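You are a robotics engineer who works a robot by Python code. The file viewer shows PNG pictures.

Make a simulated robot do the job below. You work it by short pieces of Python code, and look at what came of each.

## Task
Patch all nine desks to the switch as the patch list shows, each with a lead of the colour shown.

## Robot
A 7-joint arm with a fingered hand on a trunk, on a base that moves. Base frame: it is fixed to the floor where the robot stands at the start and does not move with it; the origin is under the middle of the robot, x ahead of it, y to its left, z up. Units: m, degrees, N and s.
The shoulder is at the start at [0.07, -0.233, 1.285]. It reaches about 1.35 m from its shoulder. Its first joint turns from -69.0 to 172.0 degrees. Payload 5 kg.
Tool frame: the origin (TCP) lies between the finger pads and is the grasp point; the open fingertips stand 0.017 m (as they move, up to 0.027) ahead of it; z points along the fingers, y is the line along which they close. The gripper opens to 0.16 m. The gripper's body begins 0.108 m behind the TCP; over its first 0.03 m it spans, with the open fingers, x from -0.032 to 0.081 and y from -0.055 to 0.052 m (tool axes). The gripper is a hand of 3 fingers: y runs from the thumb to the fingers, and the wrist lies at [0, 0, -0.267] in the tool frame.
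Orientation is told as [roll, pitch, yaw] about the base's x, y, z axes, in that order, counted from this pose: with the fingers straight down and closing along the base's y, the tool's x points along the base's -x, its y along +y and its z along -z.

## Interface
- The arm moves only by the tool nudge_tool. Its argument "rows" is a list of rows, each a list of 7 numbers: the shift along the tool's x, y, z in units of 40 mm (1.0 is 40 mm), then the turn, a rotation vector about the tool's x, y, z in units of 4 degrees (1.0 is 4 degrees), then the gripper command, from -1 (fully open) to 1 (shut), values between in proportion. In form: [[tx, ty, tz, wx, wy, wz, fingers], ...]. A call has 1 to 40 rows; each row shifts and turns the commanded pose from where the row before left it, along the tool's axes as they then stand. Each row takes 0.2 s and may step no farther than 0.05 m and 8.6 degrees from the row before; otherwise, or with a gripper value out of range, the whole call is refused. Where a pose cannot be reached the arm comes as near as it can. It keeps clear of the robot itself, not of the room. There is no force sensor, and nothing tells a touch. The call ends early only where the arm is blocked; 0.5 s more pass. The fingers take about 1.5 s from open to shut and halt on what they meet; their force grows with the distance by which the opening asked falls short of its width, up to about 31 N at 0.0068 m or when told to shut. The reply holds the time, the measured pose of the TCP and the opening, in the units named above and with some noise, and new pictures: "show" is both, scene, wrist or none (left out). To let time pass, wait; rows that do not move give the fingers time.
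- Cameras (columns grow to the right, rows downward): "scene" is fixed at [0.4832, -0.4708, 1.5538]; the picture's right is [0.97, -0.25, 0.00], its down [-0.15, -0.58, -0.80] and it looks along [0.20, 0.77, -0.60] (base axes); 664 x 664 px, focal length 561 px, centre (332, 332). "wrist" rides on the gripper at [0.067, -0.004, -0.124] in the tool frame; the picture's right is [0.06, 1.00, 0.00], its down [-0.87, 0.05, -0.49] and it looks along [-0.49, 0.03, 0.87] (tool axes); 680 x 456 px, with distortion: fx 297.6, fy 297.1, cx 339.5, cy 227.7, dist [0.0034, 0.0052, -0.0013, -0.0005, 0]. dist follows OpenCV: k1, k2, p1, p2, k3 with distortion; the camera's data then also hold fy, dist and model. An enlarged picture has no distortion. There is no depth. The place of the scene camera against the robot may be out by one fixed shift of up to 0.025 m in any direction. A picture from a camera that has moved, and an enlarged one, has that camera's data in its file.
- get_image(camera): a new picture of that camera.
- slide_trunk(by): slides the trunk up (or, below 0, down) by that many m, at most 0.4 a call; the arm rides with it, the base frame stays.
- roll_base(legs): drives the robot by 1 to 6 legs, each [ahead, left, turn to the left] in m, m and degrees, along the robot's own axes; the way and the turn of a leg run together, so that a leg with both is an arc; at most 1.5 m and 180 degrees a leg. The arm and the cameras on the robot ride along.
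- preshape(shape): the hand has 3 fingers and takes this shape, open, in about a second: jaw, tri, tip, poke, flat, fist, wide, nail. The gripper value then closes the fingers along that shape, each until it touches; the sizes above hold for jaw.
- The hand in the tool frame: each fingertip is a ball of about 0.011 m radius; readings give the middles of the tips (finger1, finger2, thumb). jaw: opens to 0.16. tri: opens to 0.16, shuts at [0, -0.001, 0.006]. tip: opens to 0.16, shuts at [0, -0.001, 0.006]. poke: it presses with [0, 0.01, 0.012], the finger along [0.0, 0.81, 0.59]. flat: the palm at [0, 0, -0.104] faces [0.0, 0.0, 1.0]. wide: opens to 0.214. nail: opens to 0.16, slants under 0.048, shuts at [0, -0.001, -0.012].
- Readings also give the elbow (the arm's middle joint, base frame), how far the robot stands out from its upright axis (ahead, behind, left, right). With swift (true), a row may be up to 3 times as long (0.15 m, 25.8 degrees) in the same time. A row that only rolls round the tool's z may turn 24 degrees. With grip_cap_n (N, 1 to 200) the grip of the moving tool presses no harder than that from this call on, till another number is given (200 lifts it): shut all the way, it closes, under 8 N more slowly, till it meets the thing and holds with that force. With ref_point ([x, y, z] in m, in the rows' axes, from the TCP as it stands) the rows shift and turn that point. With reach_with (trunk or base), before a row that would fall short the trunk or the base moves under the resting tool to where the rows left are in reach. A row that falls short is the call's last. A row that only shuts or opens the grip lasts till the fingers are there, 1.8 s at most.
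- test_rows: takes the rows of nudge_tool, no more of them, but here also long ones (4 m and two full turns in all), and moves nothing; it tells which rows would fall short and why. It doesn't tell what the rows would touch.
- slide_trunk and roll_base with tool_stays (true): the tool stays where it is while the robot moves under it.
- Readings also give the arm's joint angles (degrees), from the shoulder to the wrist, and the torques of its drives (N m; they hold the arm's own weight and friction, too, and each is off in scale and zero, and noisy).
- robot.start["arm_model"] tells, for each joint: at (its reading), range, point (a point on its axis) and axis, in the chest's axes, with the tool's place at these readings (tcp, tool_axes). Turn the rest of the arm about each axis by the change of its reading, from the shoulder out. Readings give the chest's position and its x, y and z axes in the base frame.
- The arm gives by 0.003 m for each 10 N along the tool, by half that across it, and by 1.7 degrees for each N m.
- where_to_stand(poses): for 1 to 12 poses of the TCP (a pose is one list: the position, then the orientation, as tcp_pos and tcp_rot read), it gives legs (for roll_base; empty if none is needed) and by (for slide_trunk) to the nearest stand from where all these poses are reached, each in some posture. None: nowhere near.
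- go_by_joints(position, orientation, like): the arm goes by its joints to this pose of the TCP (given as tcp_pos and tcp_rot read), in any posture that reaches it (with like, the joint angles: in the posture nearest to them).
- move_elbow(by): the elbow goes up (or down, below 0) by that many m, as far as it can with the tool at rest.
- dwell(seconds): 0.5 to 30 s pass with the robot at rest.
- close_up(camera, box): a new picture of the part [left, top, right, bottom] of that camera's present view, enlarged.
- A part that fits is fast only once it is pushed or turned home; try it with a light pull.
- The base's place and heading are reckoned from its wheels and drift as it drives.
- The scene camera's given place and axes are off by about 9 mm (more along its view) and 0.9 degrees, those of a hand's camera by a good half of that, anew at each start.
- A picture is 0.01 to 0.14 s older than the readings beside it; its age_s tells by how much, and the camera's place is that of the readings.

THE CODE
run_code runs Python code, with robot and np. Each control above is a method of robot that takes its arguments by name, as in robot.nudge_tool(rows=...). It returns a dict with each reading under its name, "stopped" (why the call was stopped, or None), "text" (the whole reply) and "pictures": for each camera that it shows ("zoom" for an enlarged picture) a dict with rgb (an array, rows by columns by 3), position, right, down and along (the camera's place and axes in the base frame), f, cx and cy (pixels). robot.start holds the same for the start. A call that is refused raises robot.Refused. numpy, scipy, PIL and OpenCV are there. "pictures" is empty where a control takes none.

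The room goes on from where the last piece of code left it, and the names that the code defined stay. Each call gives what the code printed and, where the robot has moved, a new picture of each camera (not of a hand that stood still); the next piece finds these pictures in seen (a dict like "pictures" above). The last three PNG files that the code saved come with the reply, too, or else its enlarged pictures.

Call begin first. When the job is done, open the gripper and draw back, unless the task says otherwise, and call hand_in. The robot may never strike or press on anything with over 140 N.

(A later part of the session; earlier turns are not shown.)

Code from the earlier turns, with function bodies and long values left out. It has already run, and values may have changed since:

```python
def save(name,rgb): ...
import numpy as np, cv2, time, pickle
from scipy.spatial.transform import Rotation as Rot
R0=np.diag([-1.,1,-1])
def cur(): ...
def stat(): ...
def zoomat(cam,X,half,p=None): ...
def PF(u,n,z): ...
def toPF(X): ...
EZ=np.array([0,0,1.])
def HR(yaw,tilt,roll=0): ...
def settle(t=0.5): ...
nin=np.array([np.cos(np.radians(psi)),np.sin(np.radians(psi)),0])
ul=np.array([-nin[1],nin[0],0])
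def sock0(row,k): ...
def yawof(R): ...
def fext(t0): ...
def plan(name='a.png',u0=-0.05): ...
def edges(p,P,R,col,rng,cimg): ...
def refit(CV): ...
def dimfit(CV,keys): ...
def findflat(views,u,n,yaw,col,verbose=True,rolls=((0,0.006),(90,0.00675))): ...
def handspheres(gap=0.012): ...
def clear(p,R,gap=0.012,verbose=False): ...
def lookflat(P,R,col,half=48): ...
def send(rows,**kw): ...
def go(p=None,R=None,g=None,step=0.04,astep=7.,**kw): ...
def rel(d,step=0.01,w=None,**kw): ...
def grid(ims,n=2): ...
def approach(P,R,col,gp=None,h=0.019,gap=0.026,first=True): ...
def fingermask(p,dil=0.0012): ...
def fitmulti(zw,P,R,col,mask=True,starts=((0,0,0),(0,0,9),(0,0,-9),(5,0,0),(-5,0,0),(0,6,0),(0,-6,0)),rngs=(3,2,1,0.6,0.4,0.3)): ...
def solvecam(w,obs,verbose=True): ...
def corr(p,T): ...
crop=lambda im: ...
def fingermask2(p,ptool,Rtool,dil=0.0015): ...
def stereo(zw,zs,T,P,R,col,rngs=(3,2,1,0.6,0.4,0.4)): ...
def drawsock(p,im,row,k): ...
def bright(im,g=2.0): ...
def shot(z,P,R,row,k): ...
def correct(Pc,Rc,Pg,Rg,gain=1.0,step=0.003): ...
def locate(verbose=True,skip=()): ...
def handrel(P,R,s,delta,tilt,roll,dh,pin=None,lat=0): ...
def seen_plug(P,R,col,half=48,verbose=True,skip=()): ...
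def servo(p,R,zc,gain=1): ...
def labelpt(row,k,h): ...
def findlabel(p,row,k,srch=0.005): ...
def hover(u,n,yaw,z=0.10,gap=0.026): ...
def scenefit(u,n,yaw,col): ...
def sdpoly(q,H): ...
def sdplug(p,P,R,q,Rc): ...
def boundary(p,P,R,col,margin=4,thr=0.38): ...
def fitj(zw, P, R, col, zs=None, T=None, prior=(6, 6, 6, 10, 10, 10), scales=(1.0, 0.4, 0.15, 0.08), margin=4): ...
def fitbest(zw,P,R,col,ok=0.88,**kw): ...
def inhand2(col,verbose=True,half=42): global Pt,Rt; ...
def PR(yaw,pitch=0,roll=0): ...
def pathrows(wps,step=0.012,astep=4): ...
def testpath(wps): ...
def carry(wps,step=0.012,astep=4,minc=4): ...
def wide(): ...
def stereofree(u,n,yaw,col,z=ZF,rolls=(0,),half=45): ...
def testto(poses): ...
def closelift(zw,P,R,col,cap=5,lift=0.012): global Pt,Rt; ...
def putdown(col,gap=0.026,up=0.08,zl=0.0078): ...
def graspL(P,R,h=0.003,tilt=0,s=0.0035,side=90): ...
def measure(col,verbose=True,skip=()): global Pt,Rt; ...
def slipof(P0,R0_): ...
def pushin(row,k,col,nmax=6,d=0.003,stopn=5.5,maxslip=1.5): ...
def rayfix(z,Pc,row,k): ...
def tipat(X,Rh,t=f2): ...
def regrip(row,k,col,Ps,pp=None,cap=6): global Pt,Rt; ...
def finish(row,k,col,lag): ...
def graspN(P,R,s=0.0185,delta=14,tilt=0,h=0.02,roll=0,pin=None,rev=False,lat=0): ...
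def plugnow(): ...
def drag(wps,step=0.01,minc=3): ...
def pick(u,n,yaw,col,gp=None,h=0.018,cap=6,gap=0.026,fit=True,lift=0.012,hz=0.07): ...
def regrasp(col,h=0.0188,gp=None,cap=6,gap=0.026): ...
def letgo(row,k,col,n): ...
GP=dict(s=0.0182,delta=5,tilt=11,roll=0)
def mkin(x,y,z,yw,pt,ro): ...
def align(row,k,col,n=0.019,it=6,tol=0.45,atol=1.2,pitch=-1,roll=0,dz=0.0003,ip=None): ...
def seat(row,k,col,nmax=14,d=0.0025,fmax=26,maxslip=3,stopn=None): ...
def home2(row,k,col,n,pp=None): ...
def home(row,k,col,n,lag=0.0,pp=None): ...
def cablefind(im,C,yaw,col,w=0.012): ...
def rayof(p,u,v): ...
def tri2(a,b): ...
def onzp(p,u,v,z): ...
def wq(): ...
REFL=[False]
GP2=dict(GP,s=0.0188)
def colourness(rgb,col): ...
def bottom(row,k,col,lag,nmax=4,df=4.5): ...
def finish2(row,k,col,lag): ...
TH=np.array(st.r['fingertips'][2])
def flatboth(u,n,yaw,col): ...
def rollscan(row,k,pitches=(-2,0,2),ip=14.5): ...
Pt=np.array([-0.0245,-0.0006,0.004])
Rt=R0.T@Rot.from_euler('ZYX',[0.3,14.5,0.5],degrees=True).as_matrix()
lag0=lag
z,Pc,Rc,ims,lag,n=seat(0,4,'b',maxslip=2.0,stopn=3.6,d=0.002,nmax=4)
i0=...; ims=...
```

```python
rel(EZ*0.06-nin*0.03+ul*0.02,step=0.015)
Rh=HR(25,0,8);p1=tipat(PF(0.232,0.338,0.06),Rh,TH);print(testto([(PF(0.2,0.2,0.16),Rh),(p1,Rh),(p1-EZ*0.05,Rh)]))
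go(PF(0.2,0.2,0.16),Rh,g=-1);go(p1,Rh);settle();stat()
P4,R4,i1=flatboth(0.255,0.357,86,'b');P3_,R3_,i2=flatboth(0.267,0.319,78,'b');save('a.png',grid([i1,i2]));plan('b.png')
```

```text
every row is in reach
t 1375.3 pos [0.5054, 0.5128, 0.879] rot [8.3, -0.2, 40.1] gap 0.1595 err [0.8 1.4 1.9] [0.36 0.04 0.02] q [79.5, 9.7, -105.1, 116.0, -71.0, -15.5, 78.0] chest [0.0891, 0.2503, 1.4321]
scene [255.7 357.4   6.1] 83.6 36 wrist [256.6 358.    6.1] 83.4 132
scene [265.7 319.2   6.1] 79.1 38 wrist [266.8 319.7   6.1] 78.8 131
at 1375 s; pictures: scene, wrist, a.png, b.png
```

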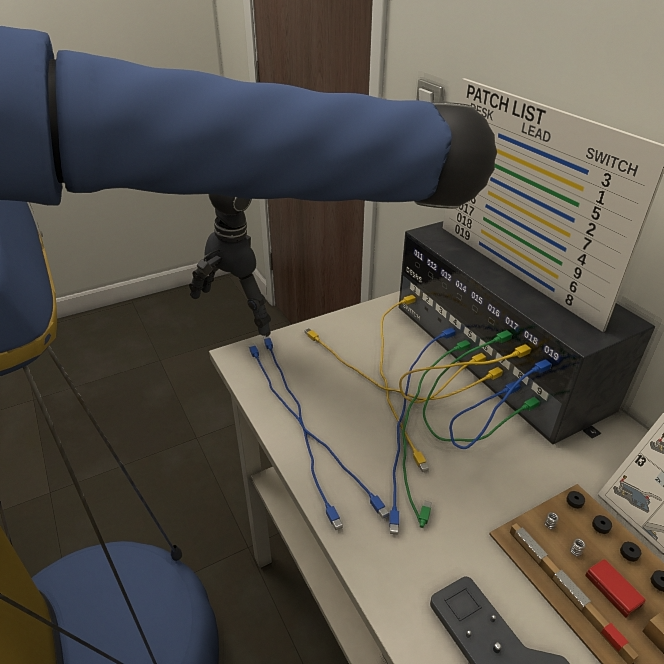

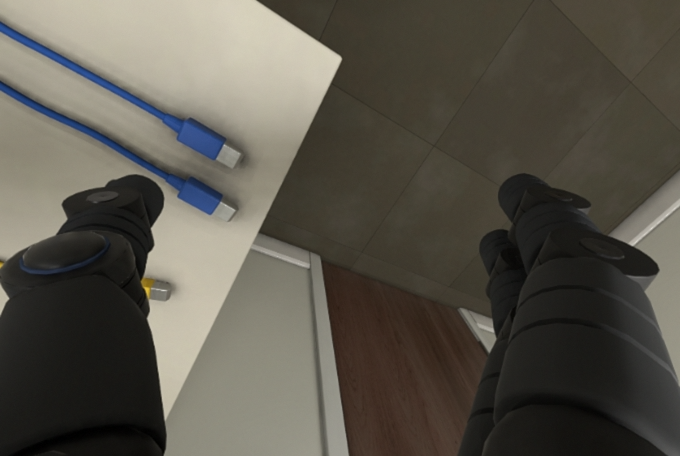

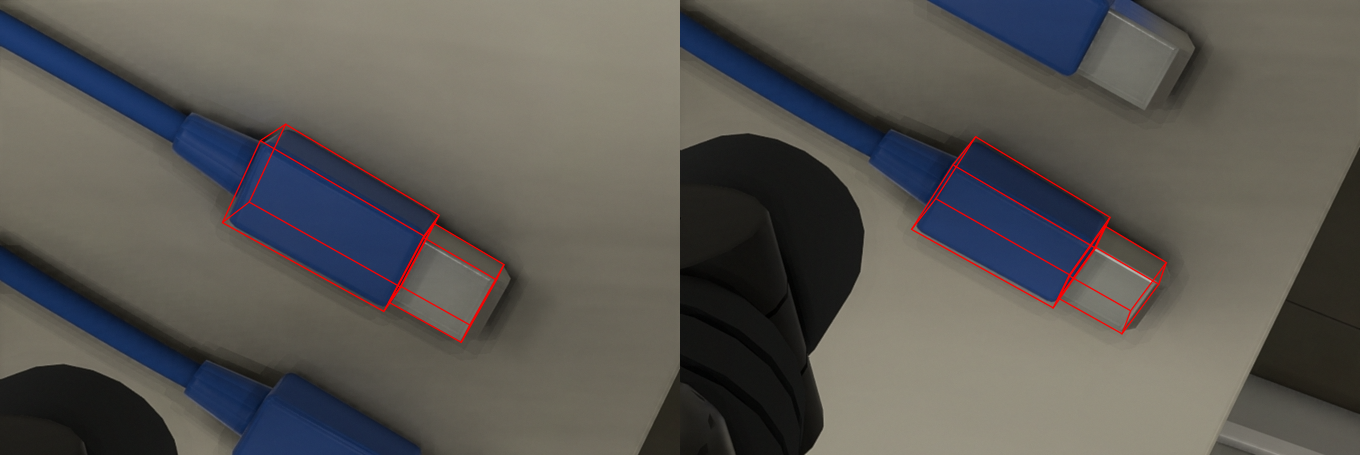

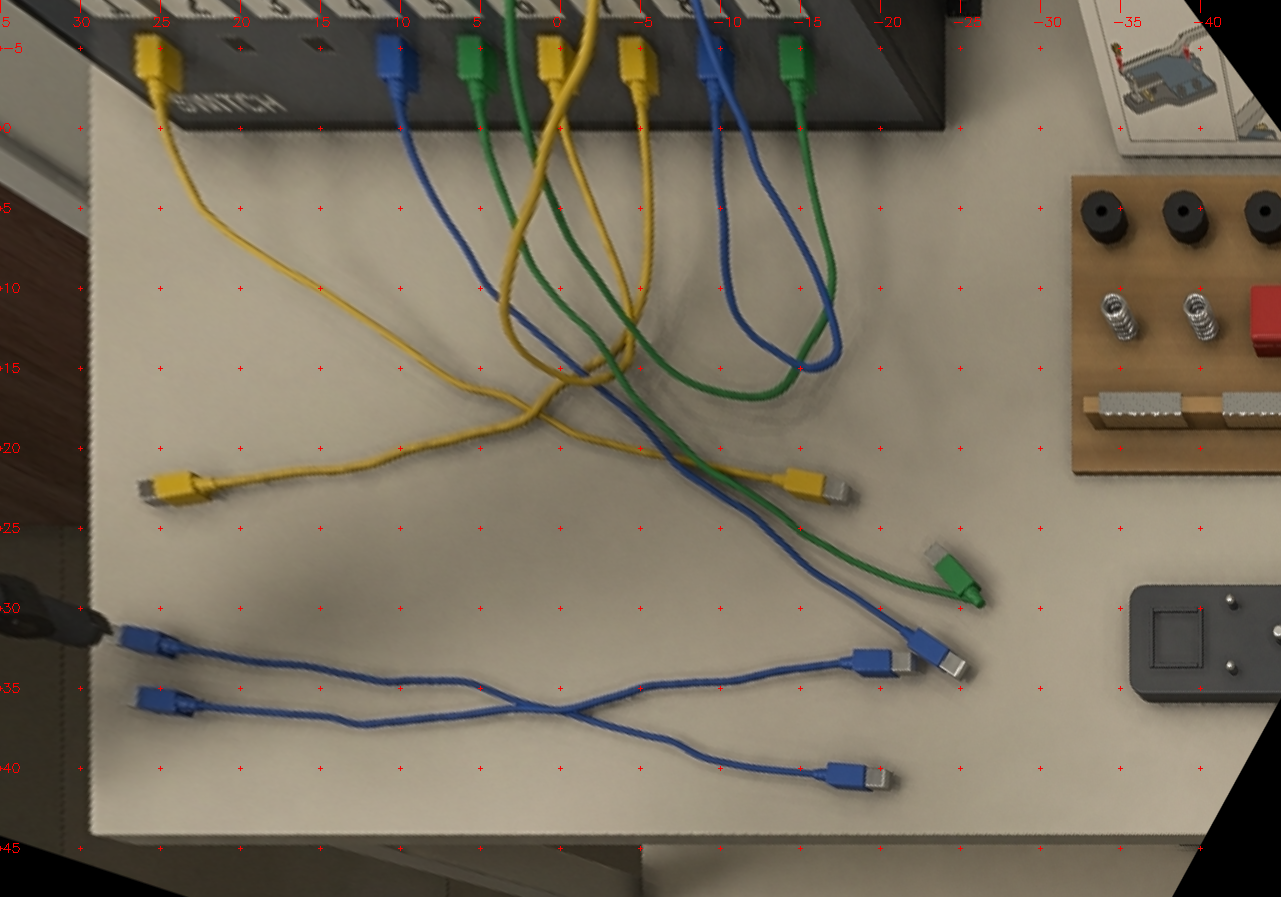

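```python
X=PF(0.2345,0.3415,0.0152)
go(tipat(X+EZ*0.013,Rh,TH),Rh,step=0.008);settle();p,R=cur();print((toPF(p+R@TH)*1e3).round(1));ims=[zoomat('wrist',PF(0.245,0.345,0.006),70)['rgb']]
e=X+EZ*0.013-(p+R@TH);rel(e*[1,1,0]-EZ*0.012,step=0.003);settle();p,R=cur();print((toPF(p+R@TH)*1e3).round(1));ims.append(zoomat('wrist',PF(0.245,0.345,0.006),70)['rgb'])
d=PR(170)[:,0]
for i in range(2): rel(d*0.016,step=0.003);settle();ims.append(zoomat('wrist',PF(0.245,0.36,0.006),80)['rgb'])
save('a.png',grid(ims));save('b.png',zoomat('scene',PF(0.01,0.365,0.004),30)['rgb'])
```

```text
[232.2 342.6  27.4]
[236.6 339.9  14.5]
at 1384 s; pictures: scene, wrist, a.png, b.png
```

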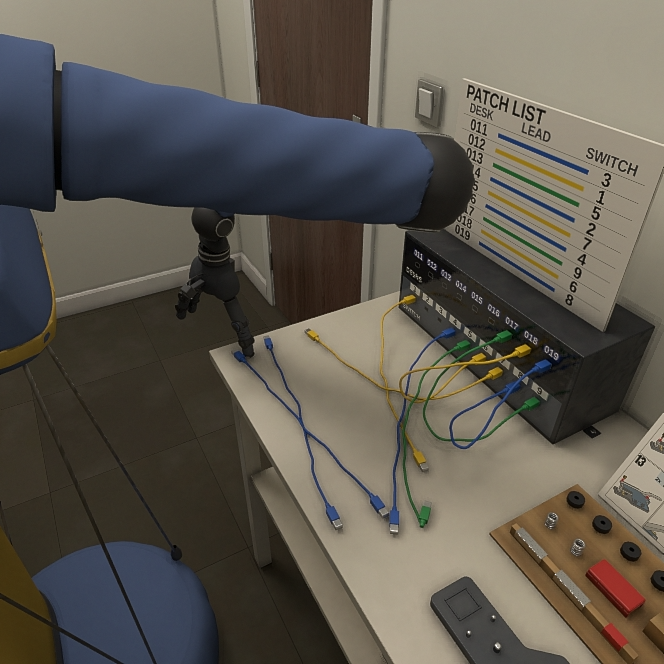

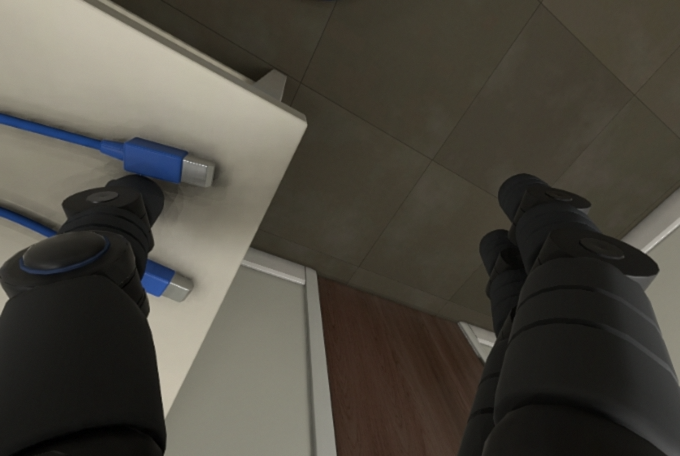

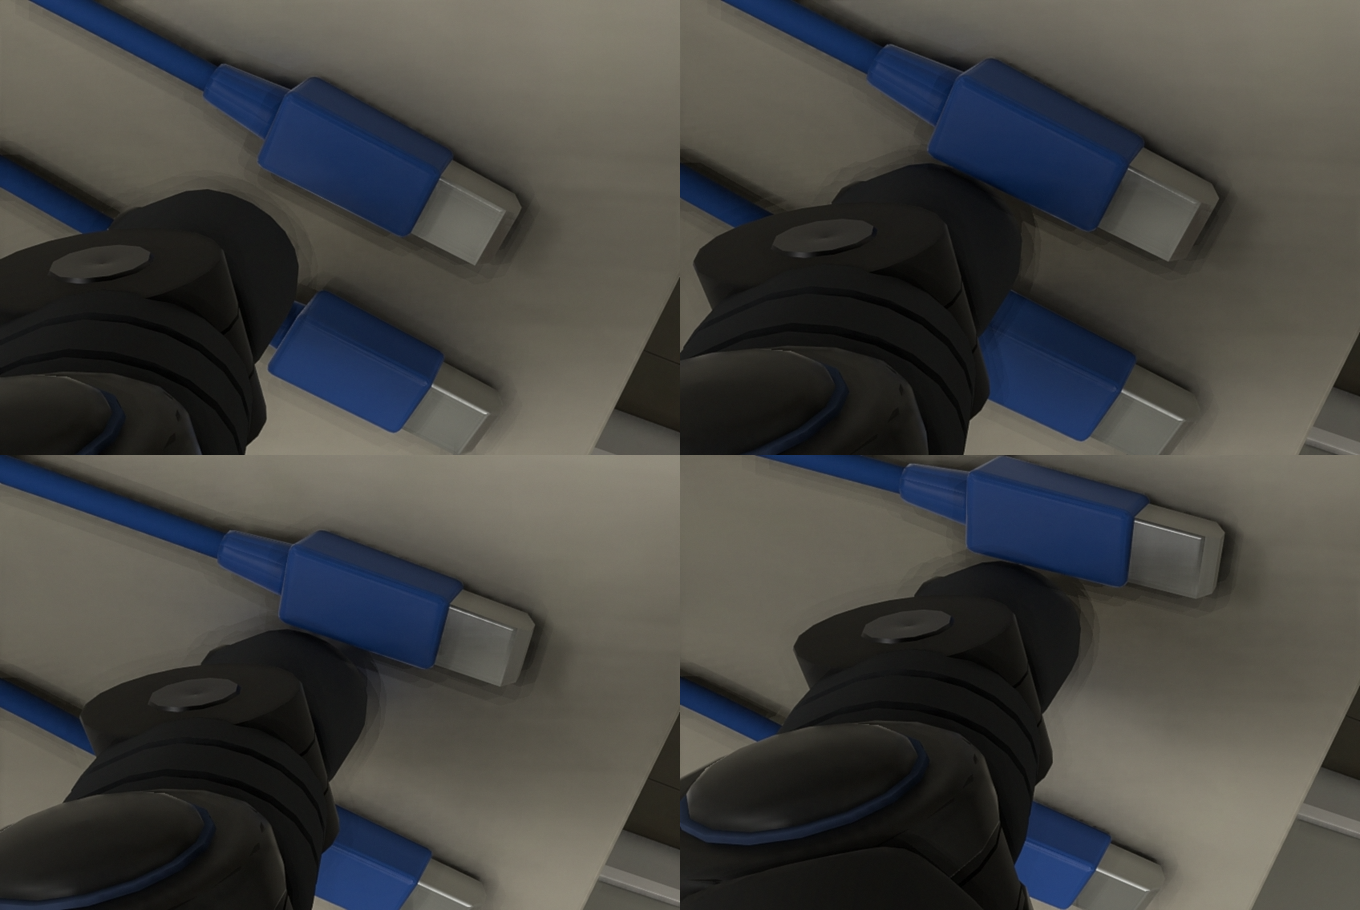

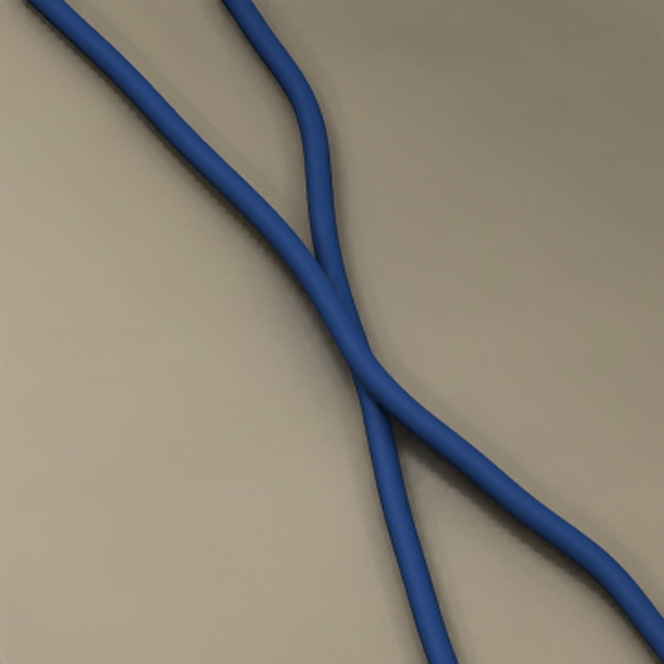

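```python
rel(PR(188)[:,0]*0.007,step=0.003);rel(-d*0.004+EZ*0.004,step=0.003);rel(EZ*0.05,step=0.015);settle()
Pw,Rw,i1=flatboth(0.255,0.402,105,'b');q=toPF(Pw)
inf=pick(q[0],q[1],yawof(Rw),'b',gp=GP2,h=0.0170,cap=7.5,gap=0.024,fit=False);wq()
```

```text
scene [253.5 401.8   6.1] 103.0 47 wrist [254.1 399.    6.1] 96.3 30
flat [254.1 403.5   6.1] 101.0 {'n': [113], 'inl': 68, 'med': 0.125} | freez [251.2 403.3   9.5] {'n': [114], 'inl': 107, 'med': 0.027}
flat [252.7 402.2   6.1] 101.9 {'n': [111], 'inl': 111, 'med': 0.068} | freez [251.8 402.    7. ] {'n': [111], 'inl': 109, 'med': 0.029}
flat [252.  402.2   6.1] 101.8 {'n': [108], 'inl': 105, 'med': 0.04} | freez [251.7 402.1   6.5] {'n': [108], 'inl': 103, 'med': 0.026}
 off (along,lat,up) [ 0.5 -1.4 -0.4]
inhand [-26.    0.5   3.4] [3.9 0.9 1.4] {'inl': 92, 'n': [109, 0], 'med': 0.038, 'frac': 0.89, 'cost': 1.6} [[0.0154, 0.0064, -0.0113], [-0.0158, 0.0141, -0.0112], [0.0003, -0.0166, -0.0128]]
inhand [-25.9   0.5   0.6] [  3.8 -27.7   4.2] {'inl': 82, 'n': [103, 0], 'med': 0.048, 'frac': 0.89, 'cost': 1.38} [[0.0154, 0.0064, -0.0113], [-0.0158, 0.0141, -0.0112], [0.0003, -0.0166, -0.0128]]
t 1400.2 pos [0.5079, 0.4248, 0.8159] rot [-1.0, -11.2, 122.1] gap 0.0029 err [1.3 0.2 0.1] [0.22 0.1  0.03] q [81.6, 17.4, -119.5, 121.3, -53.9, -22.5, -11.3] chest [0.0882, 0.2486, 1.436]
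w -20.9 f1y 6.4
at 1400 s; pictures: scene, wrist, a.png
```

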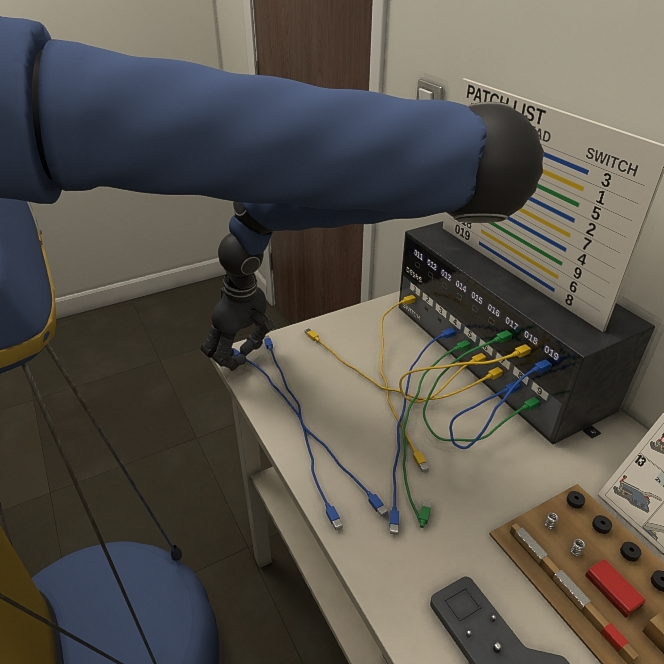

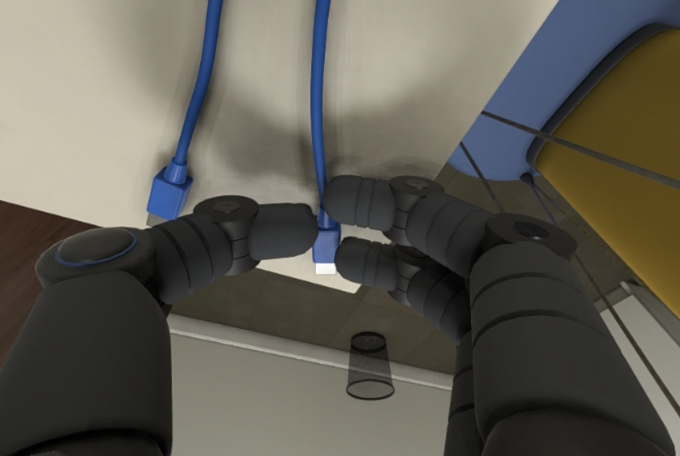

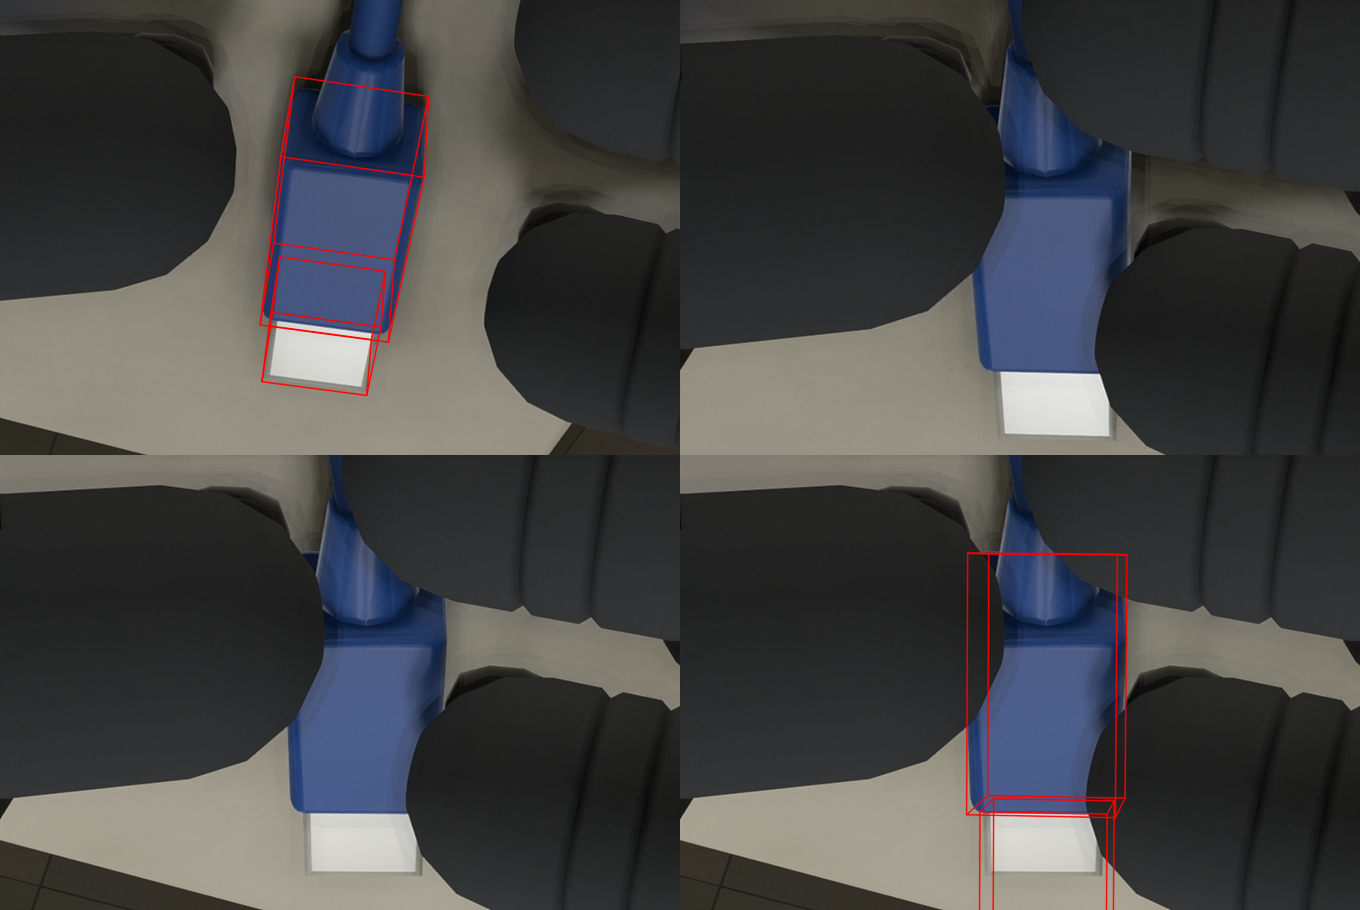

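```python
def setgrip(p,e):
    global Pt,Rt
    Pt=np.array(p)*1e-3;Rt=R0.T@Rot.from_euler('ZYX',e,degrees=True).as_matrix()
setgrip([-25,0.4,3.8],[3.5,13,0])
carry([(0.252,0.385,0.05,98,0,0),(0.24,0.32,0.06,86,0,0),(0.215,0.2,0.075,68,0,0),(0.175,0.105,0.092,42,0,0)]);i1=wide()
carry([(0.12,0.055,0.09,12,0,-2),(0.092,0.038,0.076,0,-2,-2)])
z,Pc,Rc,inf=measure('b');wq();rollscan(0,3,pitches=(-2,));save('a.png',grid([i1,wide()]));save('b.png',shot(z,Pc,Rc,0,3))
```

```text
tool [-24.8  -0.3   5.4] [ 0.8 17.3 -2.2] | PF [94.2 39.7 74.6] [-2.2  6.5 -3.8] frac 0.9 ns 4
w -17.3 f1y 6.4
-2 [(-6, (2.1, 37)), (-4, (0.9, 37)), (-2, (-0.3, 37)), (0, (-1.4, 37)), (2, (-2.5, 37)), (4, (-3.5, 37))]
at 1410 s; pictures: scene, wrist, a.png, b.png
```

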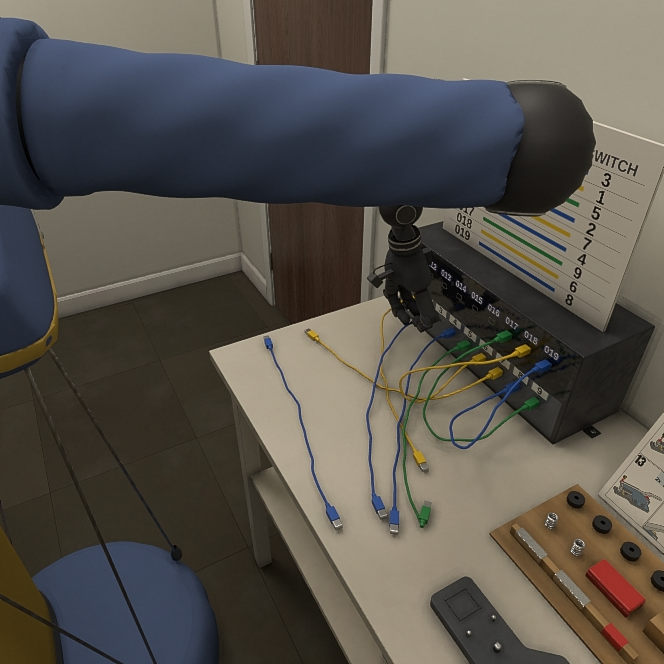

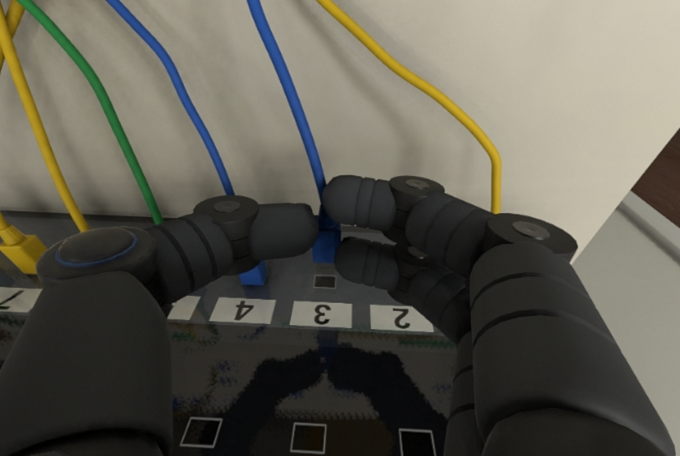

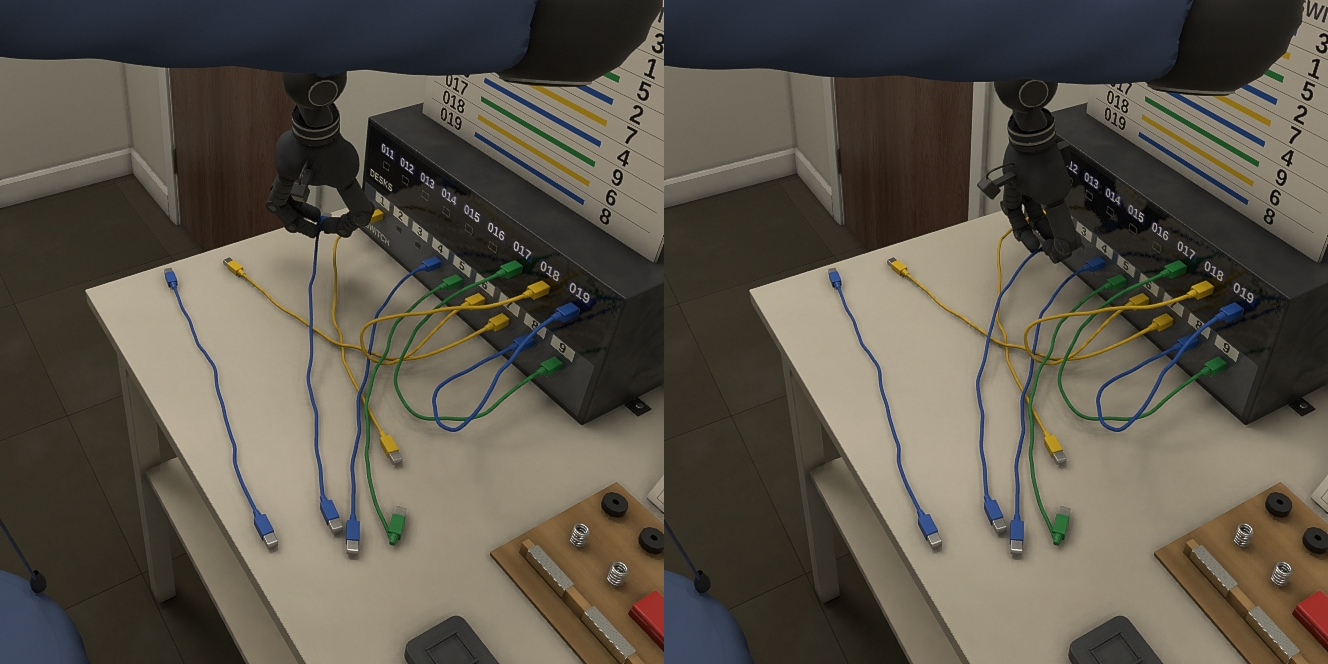

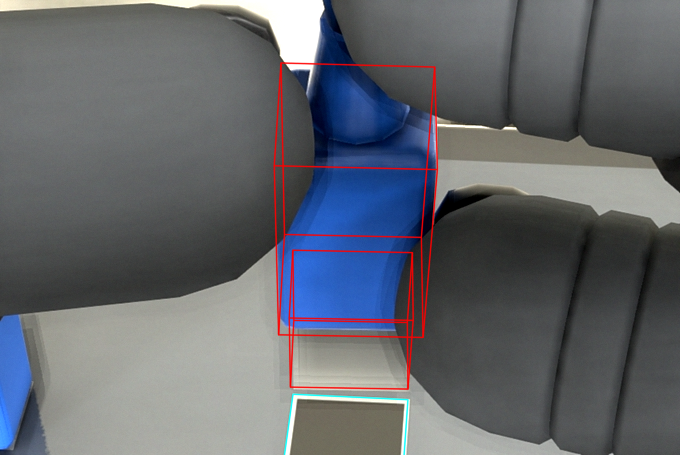

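```python
def insert(row,k,col,roll=-2,ip=15.5,dz=0.0019,pitch=-1.5):
    REFL[0]=False
    z,Pc,Rc=align(row,k,col,roll=roll,pitch=pitch,ip=ip,dz=dz,n=0.0175,tol=0.4);ims=[shot(z,Pc,Rc,row,k)]
    REFL[0]=row==1
    rel(nin*(toPF(Pc)[1]-0.0148),step=0.003);settle();Pg=toPF(sock0(row,k))+[0,0,dz]
    for i in range(4):
        z,Pc,Rc,inf=measure(col,skip=[(row,k)]);e=Pg-toPF(Pc)
        if abs(e[0])<0.00045 and abs(e[2])<0.0007: break
        rel((ul*e[0]+EZ*e[2])*0.8,step=0.003);settle()
    ims.append(shot(z,Pc,Rc,row,k))
    z,Pc,Rc,im2,lag,n=seat(row,k,col,maxslip=2.4,stopn=3.6,d=0.002);wq();ims+=im2[-2:]
    if 0<n<3.6:
        i0,lag2=bottom(row,k,col,lag,nmax=5,df=4);ims+=[i0]+finish2(row,k,col,lag2-0.7)[1:]
    REFL[0]=False;save('a.png',grid(ims));return lag,n
lag,n=insert(0,3,'b',roll=-3,ip=16)
```

```text
tool [-24.8  -0.3   5.4] [ 0.8 17.3 -2.2] | PF [94.2 39.7 74.6] [-2.2  6.5 -3.8] frac 0.9 ns 4
tool [-24.7  -0.4   5.3] [ 0.7 17.7 -2.9] | PF [91.8 16.5 61.8] [-0.5  3.4 -3.3] frac 0.97 ns 2
clear {'table': (56.6, 16), 'panel': (19.1, 21), 'list': (73.7, 60), 'plugs': (11.7, 37)}
tool [-24.6  -0.3   4.5] [ 0.7 12.7 -2.4] | PF [91.8 15.3 62.1] [-0.5 -1.6 -2.7] frac 0.88 ns 2
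  n 11.3 F -0.6 lag -0.4 slip 0.4 rot 4.3 [91.7 13.5 61.9] [-0.5  2.6 -2.9] frac 0.95 16.1 9.3
  n 12.0 F -0.0 lag 0.4 slip 2.0 rot 3.9 [91.7 12.7 60.6] [-0.4  1.6 -0.8] frac 0.88 14.7 7.9
  n 9.5 F 2.2 lag 0.9 slip 1.9 rot 6.6 [91.6 11.1 61.4] [-0.1  4.3  0.1] frac 0.96 13.0 7.0
  n 7.5 F 3.2 lag 1.0 slip 2.0 rot 6.6 [91.6  9.3 61.5] [ 0.2  4.4 -0.3] frac 0.96 11.0 5.2
  n 6.7 F 4.5 lag 3.0 slip 1.9 rot 6.3 [91.7  8.4 61.5] [-0.3  4.2 -0.5] frac 0.95 10.1 4.5
  n 6.0 F 5.8 lag 2.7 slip 1.9 rot 5.7 [91.9  7.6 61.3] [-1.2  3.6 -0.8] frac 0.95 9.1 3.6
  n 5.3 F 8.4 lag 3.7 slip 1.9 rot 4.8 [92.   6.7 61.2] [-1.6  2.8 -1.4] frac 0.97 8.2 2.8
  n 4.5 F 10.9 lag 4.8 slip 2.1 rot 5.0 [91.9  5.9 61.2] [-1.4  3.1 -1.4] frac 0.97 7.4 2.5
  n 1.2 F 7.7 lag 2.7 slip 2.3 rot 6.0 [92.1  3.1 61.6] [-1.4  4.2 -1.3] frac 0.95 4.0 0.8
w -16.0 f1y 6.3
  dF 0.3 dlag 0.2
  dF 2.7 dlag 1.2
  dF 4.1 dlag 2.0
 pull F -3.5 lag -1.6
 seat [91.99 -0.28 60.  ] {'n': [102], 'inl': 71, 'med': 0.058}
[(0, 5), (0, 6), (0, 7), (0, 9), (0, 8), (1, 9), (1, 7), (1, 8), (0, 1), (0, 4), (0, 3)]
at 1432 s; pictures: scene, wrist, a.png
```

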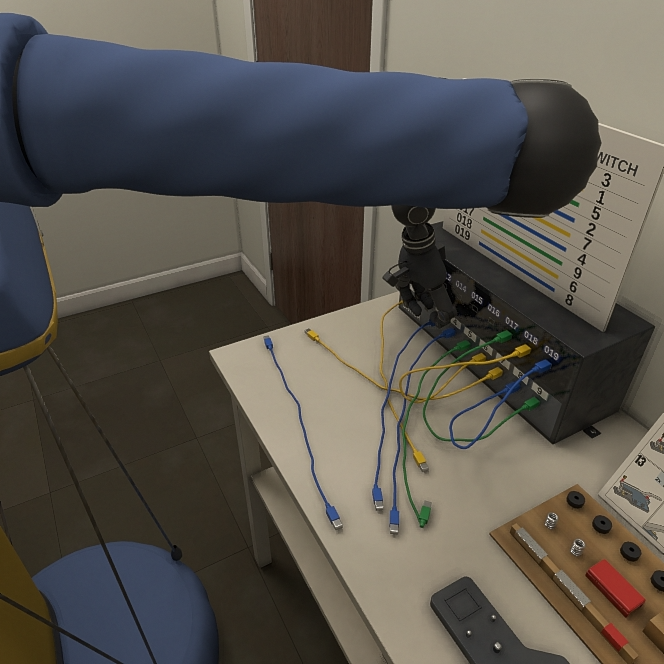

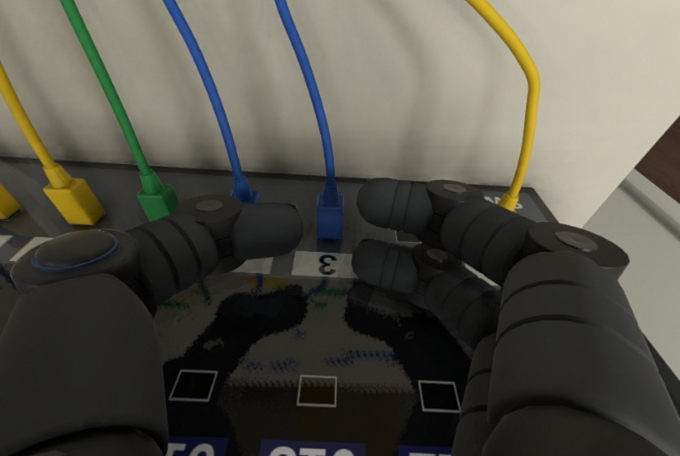

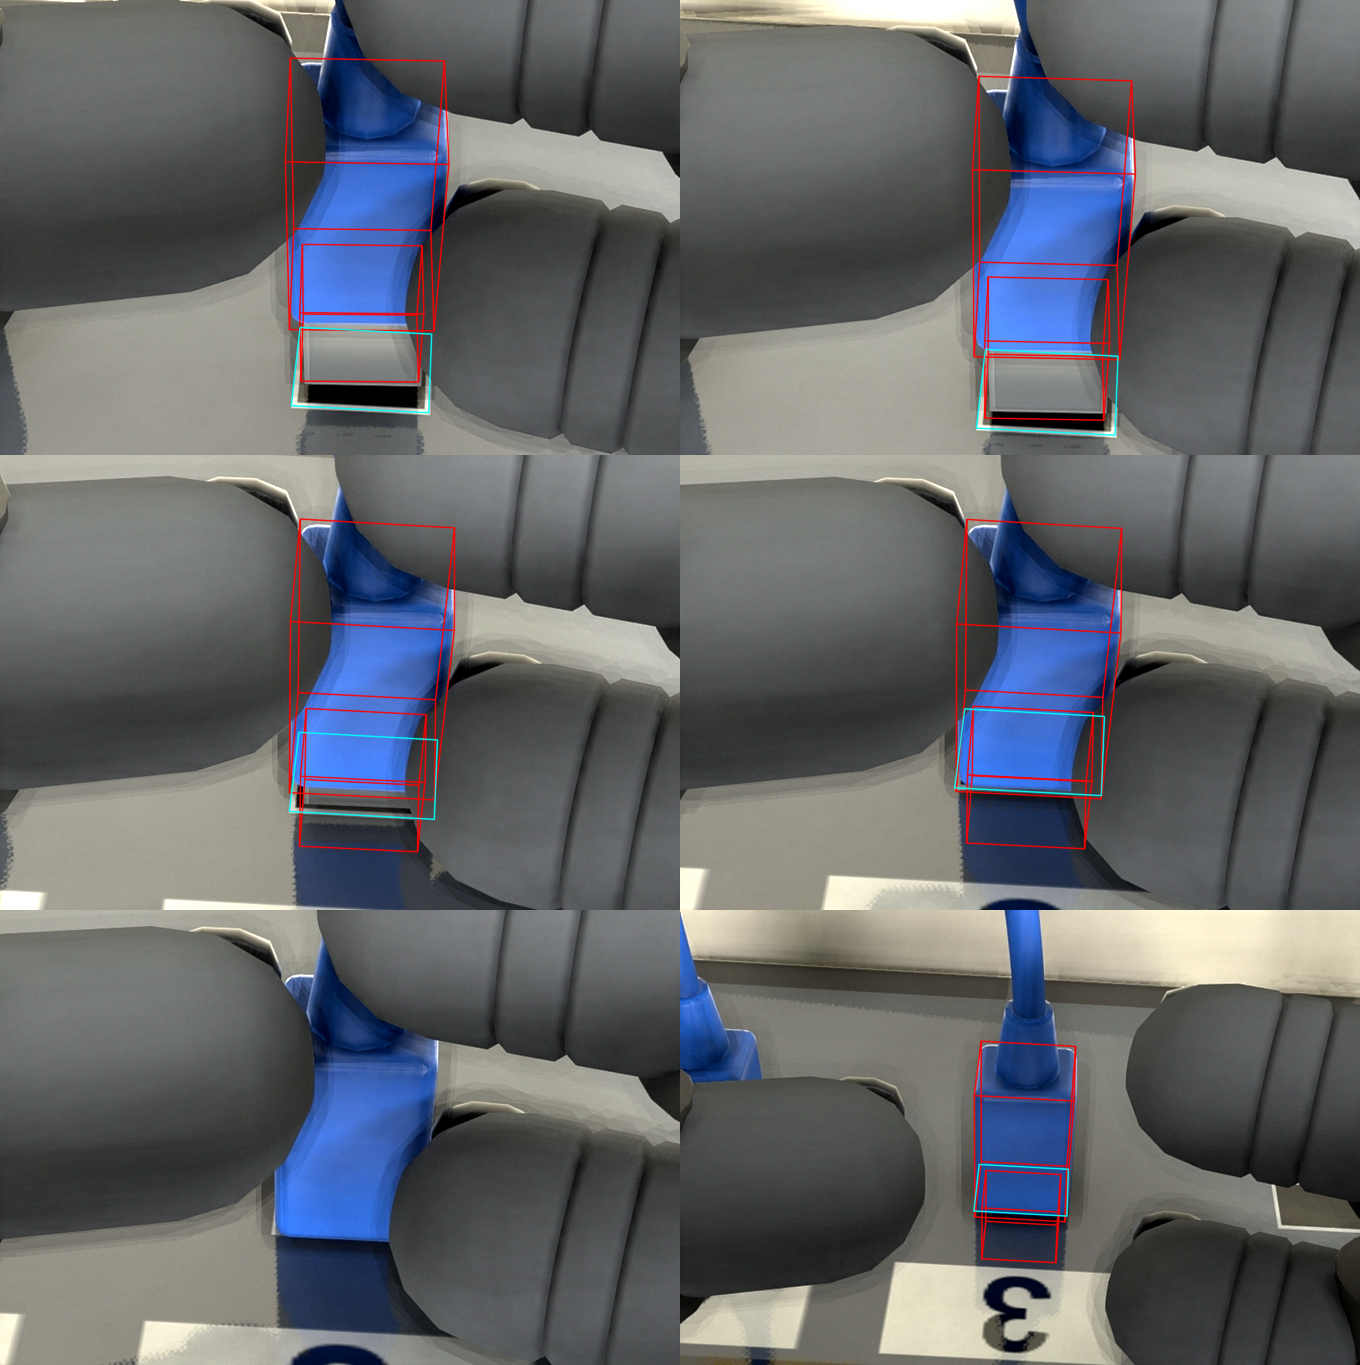

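```python
rel(EZ*0.05-nin*0.035,step=0.015);go(PF(0.23,0.31,0.12),HR(84,11));settle()
Pw,Rw,i1=flatboth(0.2665,0.3195,79,'b');q=toPF(Pw)
inf=pick(q[0],q[1],yawof(Rw),'b',gp=GP2,h=0.0170,cap=7.5,gap=0.025,fit=False);wq()
```

```text
scene [265.8 319.2   6.1] 79.3 36 wrist [266.4 320.3   6.1] 80.0 103
flat [264.7 321.1   6.1] 79.8 {'n': [112], 'inl': 93, 'med': 0.1} | freez [262.8 321.3   8.3] {'n': [113], 'inl': 109, 'med': 0.024}
flat [265.5 321.3   6.1] 79.5 {'n': [111], 'inl': 69, 'med': 0.076} | freez [263.1 321.5   8.6] {'n': [112], 'inl': 109, 'med': 0.032}
flat [264.8 320.6   6.1] 79.6 {'n': [108], 'inl': 75, 'med': 0.1} | freez [262.8 320.8   8. ] {'n': [107], 'inl': 105, 'med': 0.02}
 off (along,lat,up) [-0.  -1.6 -0.8]
inhand [-24.4  -0.7   4.1] [ 0.4 12.5  0.1] {'inl': 82, 'n': [101, 0], 'med': 0.027, 'frac': 0.89, 'cost': 1.3} [[0.0144, 0.0074, -0.0114], [-0.0153, 0.0129, -0.0117], [0.0003, -0.0153, -0.0129]]
inhand [-23.   -0.4   4.2] [ 0.1 17.  -2. ] {'inl': 83, 'n': [90, 0], 'med': 0.017, 'frac': 0.96, 'cost': 0.92} [[0.0144, 0.0074, -0.0114], [-0.015, 0.0136, -0.0105], [0.0003, -0.0153, -0.0129]]
t 1447.5 pos [0.5731, 0.4552, 0.8145] rot [-1.1, -11.0, 99.8] gap 0.0011 err [ 0.5  1.  -2.4] [ 0.06 -0.12  0.15] q [80.4, 18.1, -115.2, 115.6, -56.5, -23.1, 6.0] chest [0.0893, 0.2489, 1.4346]
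w -16.5 f1y 7.4
at 1448 s; pictures: scene, wrist, a.png
```

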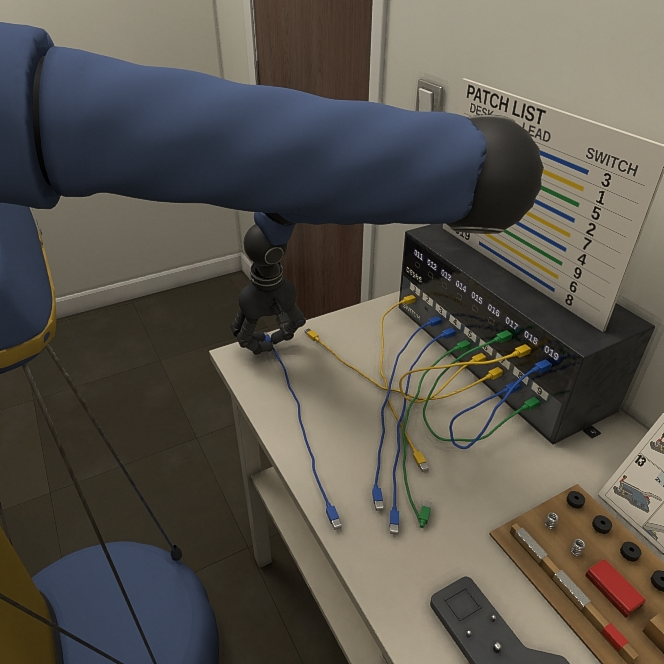

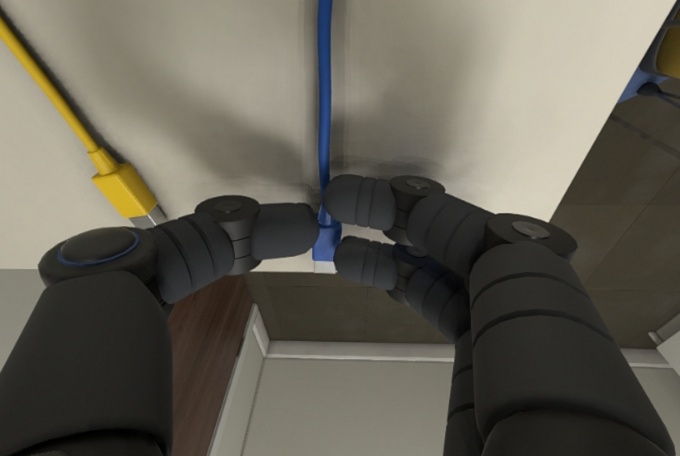

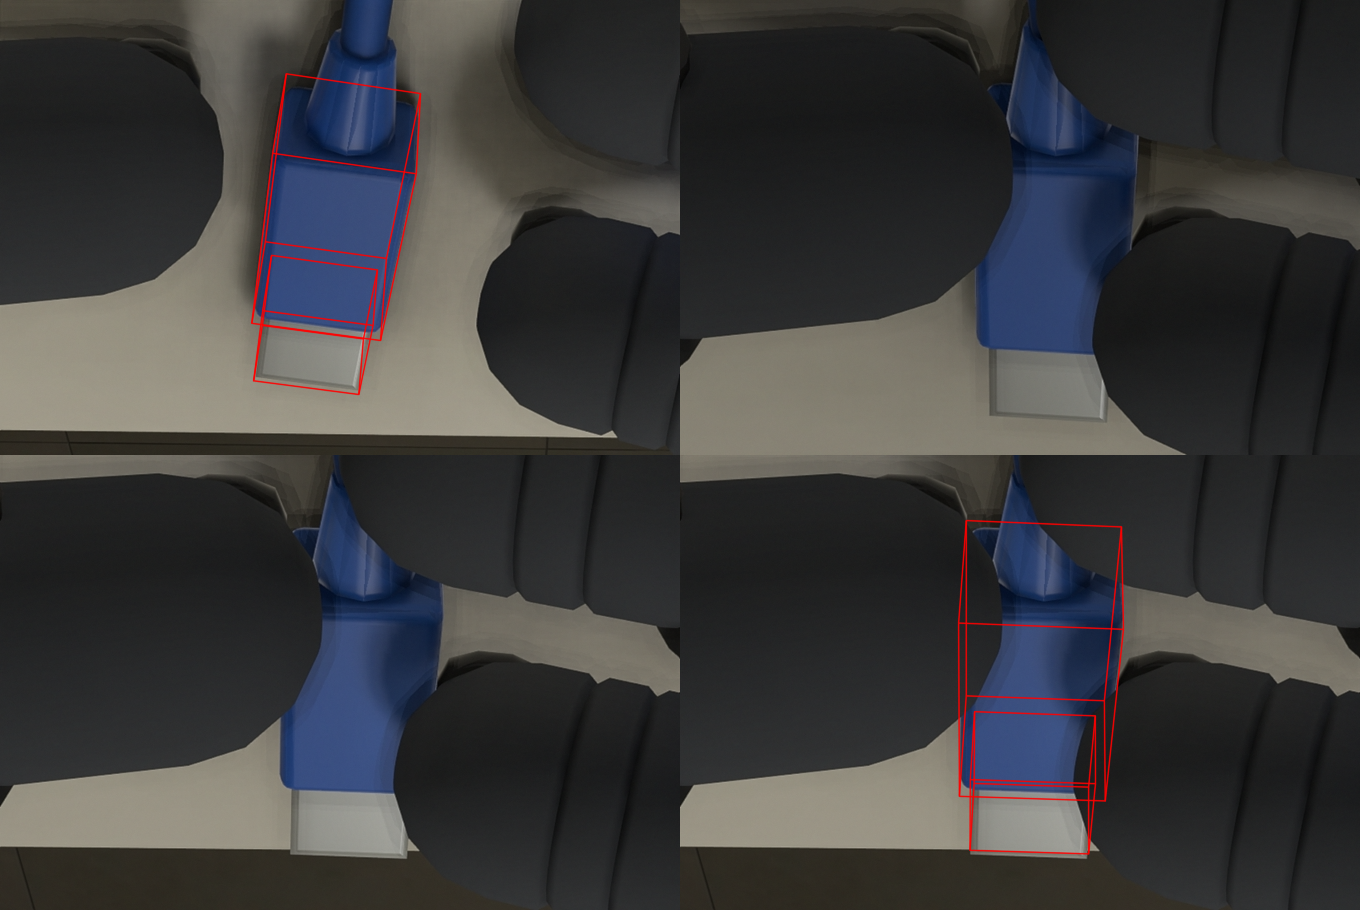

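```python
GP3=dict(GP,s=0.0196)
inf=regrasp('b',h=0.0168,gp=GP3,cap=7.5,gap=0.025);wq()
```

```text
flat [265.1 322.3   6.1] 84.3 {'n': [110], 'inl': 104, 'med': 0.08} | freez [263.6 322.4   7.7] {'n': [112], 'inl': 109, 'med': 0.025}
flat [265.6 322.1   6.1] 84.4 {'n': [106], 'inl': 104, 'med': 0.051} | freez [264.9 322.1   6.8] {'n': [108], 'inl': 106, 'med': 0.018}
 off (along,lat,up) [ 1.4 -3.1 -0. ]
flat [268.  322.3   6.1] 84.5 {'n': [107], 'inl': 60, 'med': 0.096} | freez [264.1 322.2   9.6] {'n': [108], 'inl': 105, 'med': 0.024}
 off (along,lat,up) [ 0.9  0.4 -0.7]
inhand [-25.3  -0.7   2.2] [1.5 8.3 0.5] {'inl': 92, 'n': [108, 0], 'med': 0.026, 'frac': 0.9, 'cost': 1.35} [[0.0154, 0.0075, -0.0123], [-0.0149, 0.013, -0.012], [-0.0007, -0.0171, -0.0129]]
inhand [-24.7  -0.7   3.6] [ 0.7 15.9 -0.3] {'inl': 88, 'n': [94, 0], 'med': 0.017, 'frac': 0.96, 'cost': 0.8} [[0.0142, 0.0062, -0.0125], [-0.0149, 0.013, -0.012], [0.0005, -0.0156, -0.013]]
t 1459.1 pos [0.5772, 0.4562, 0.815] rot [-1.0, -11.2, 104.4] gap 0.0031 err [ 0.9  0.8 -1. ] [ 0.24  0.03 -0.04] q [80.9, 18.2, -115.7, 115.0, -55.5, -21.4, 0.6] chest [0.0903, 0.2495, 1.4358]
w -18.2 f1y 6.2
at 1459 s; pictures: scene, wrist, a.png
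```

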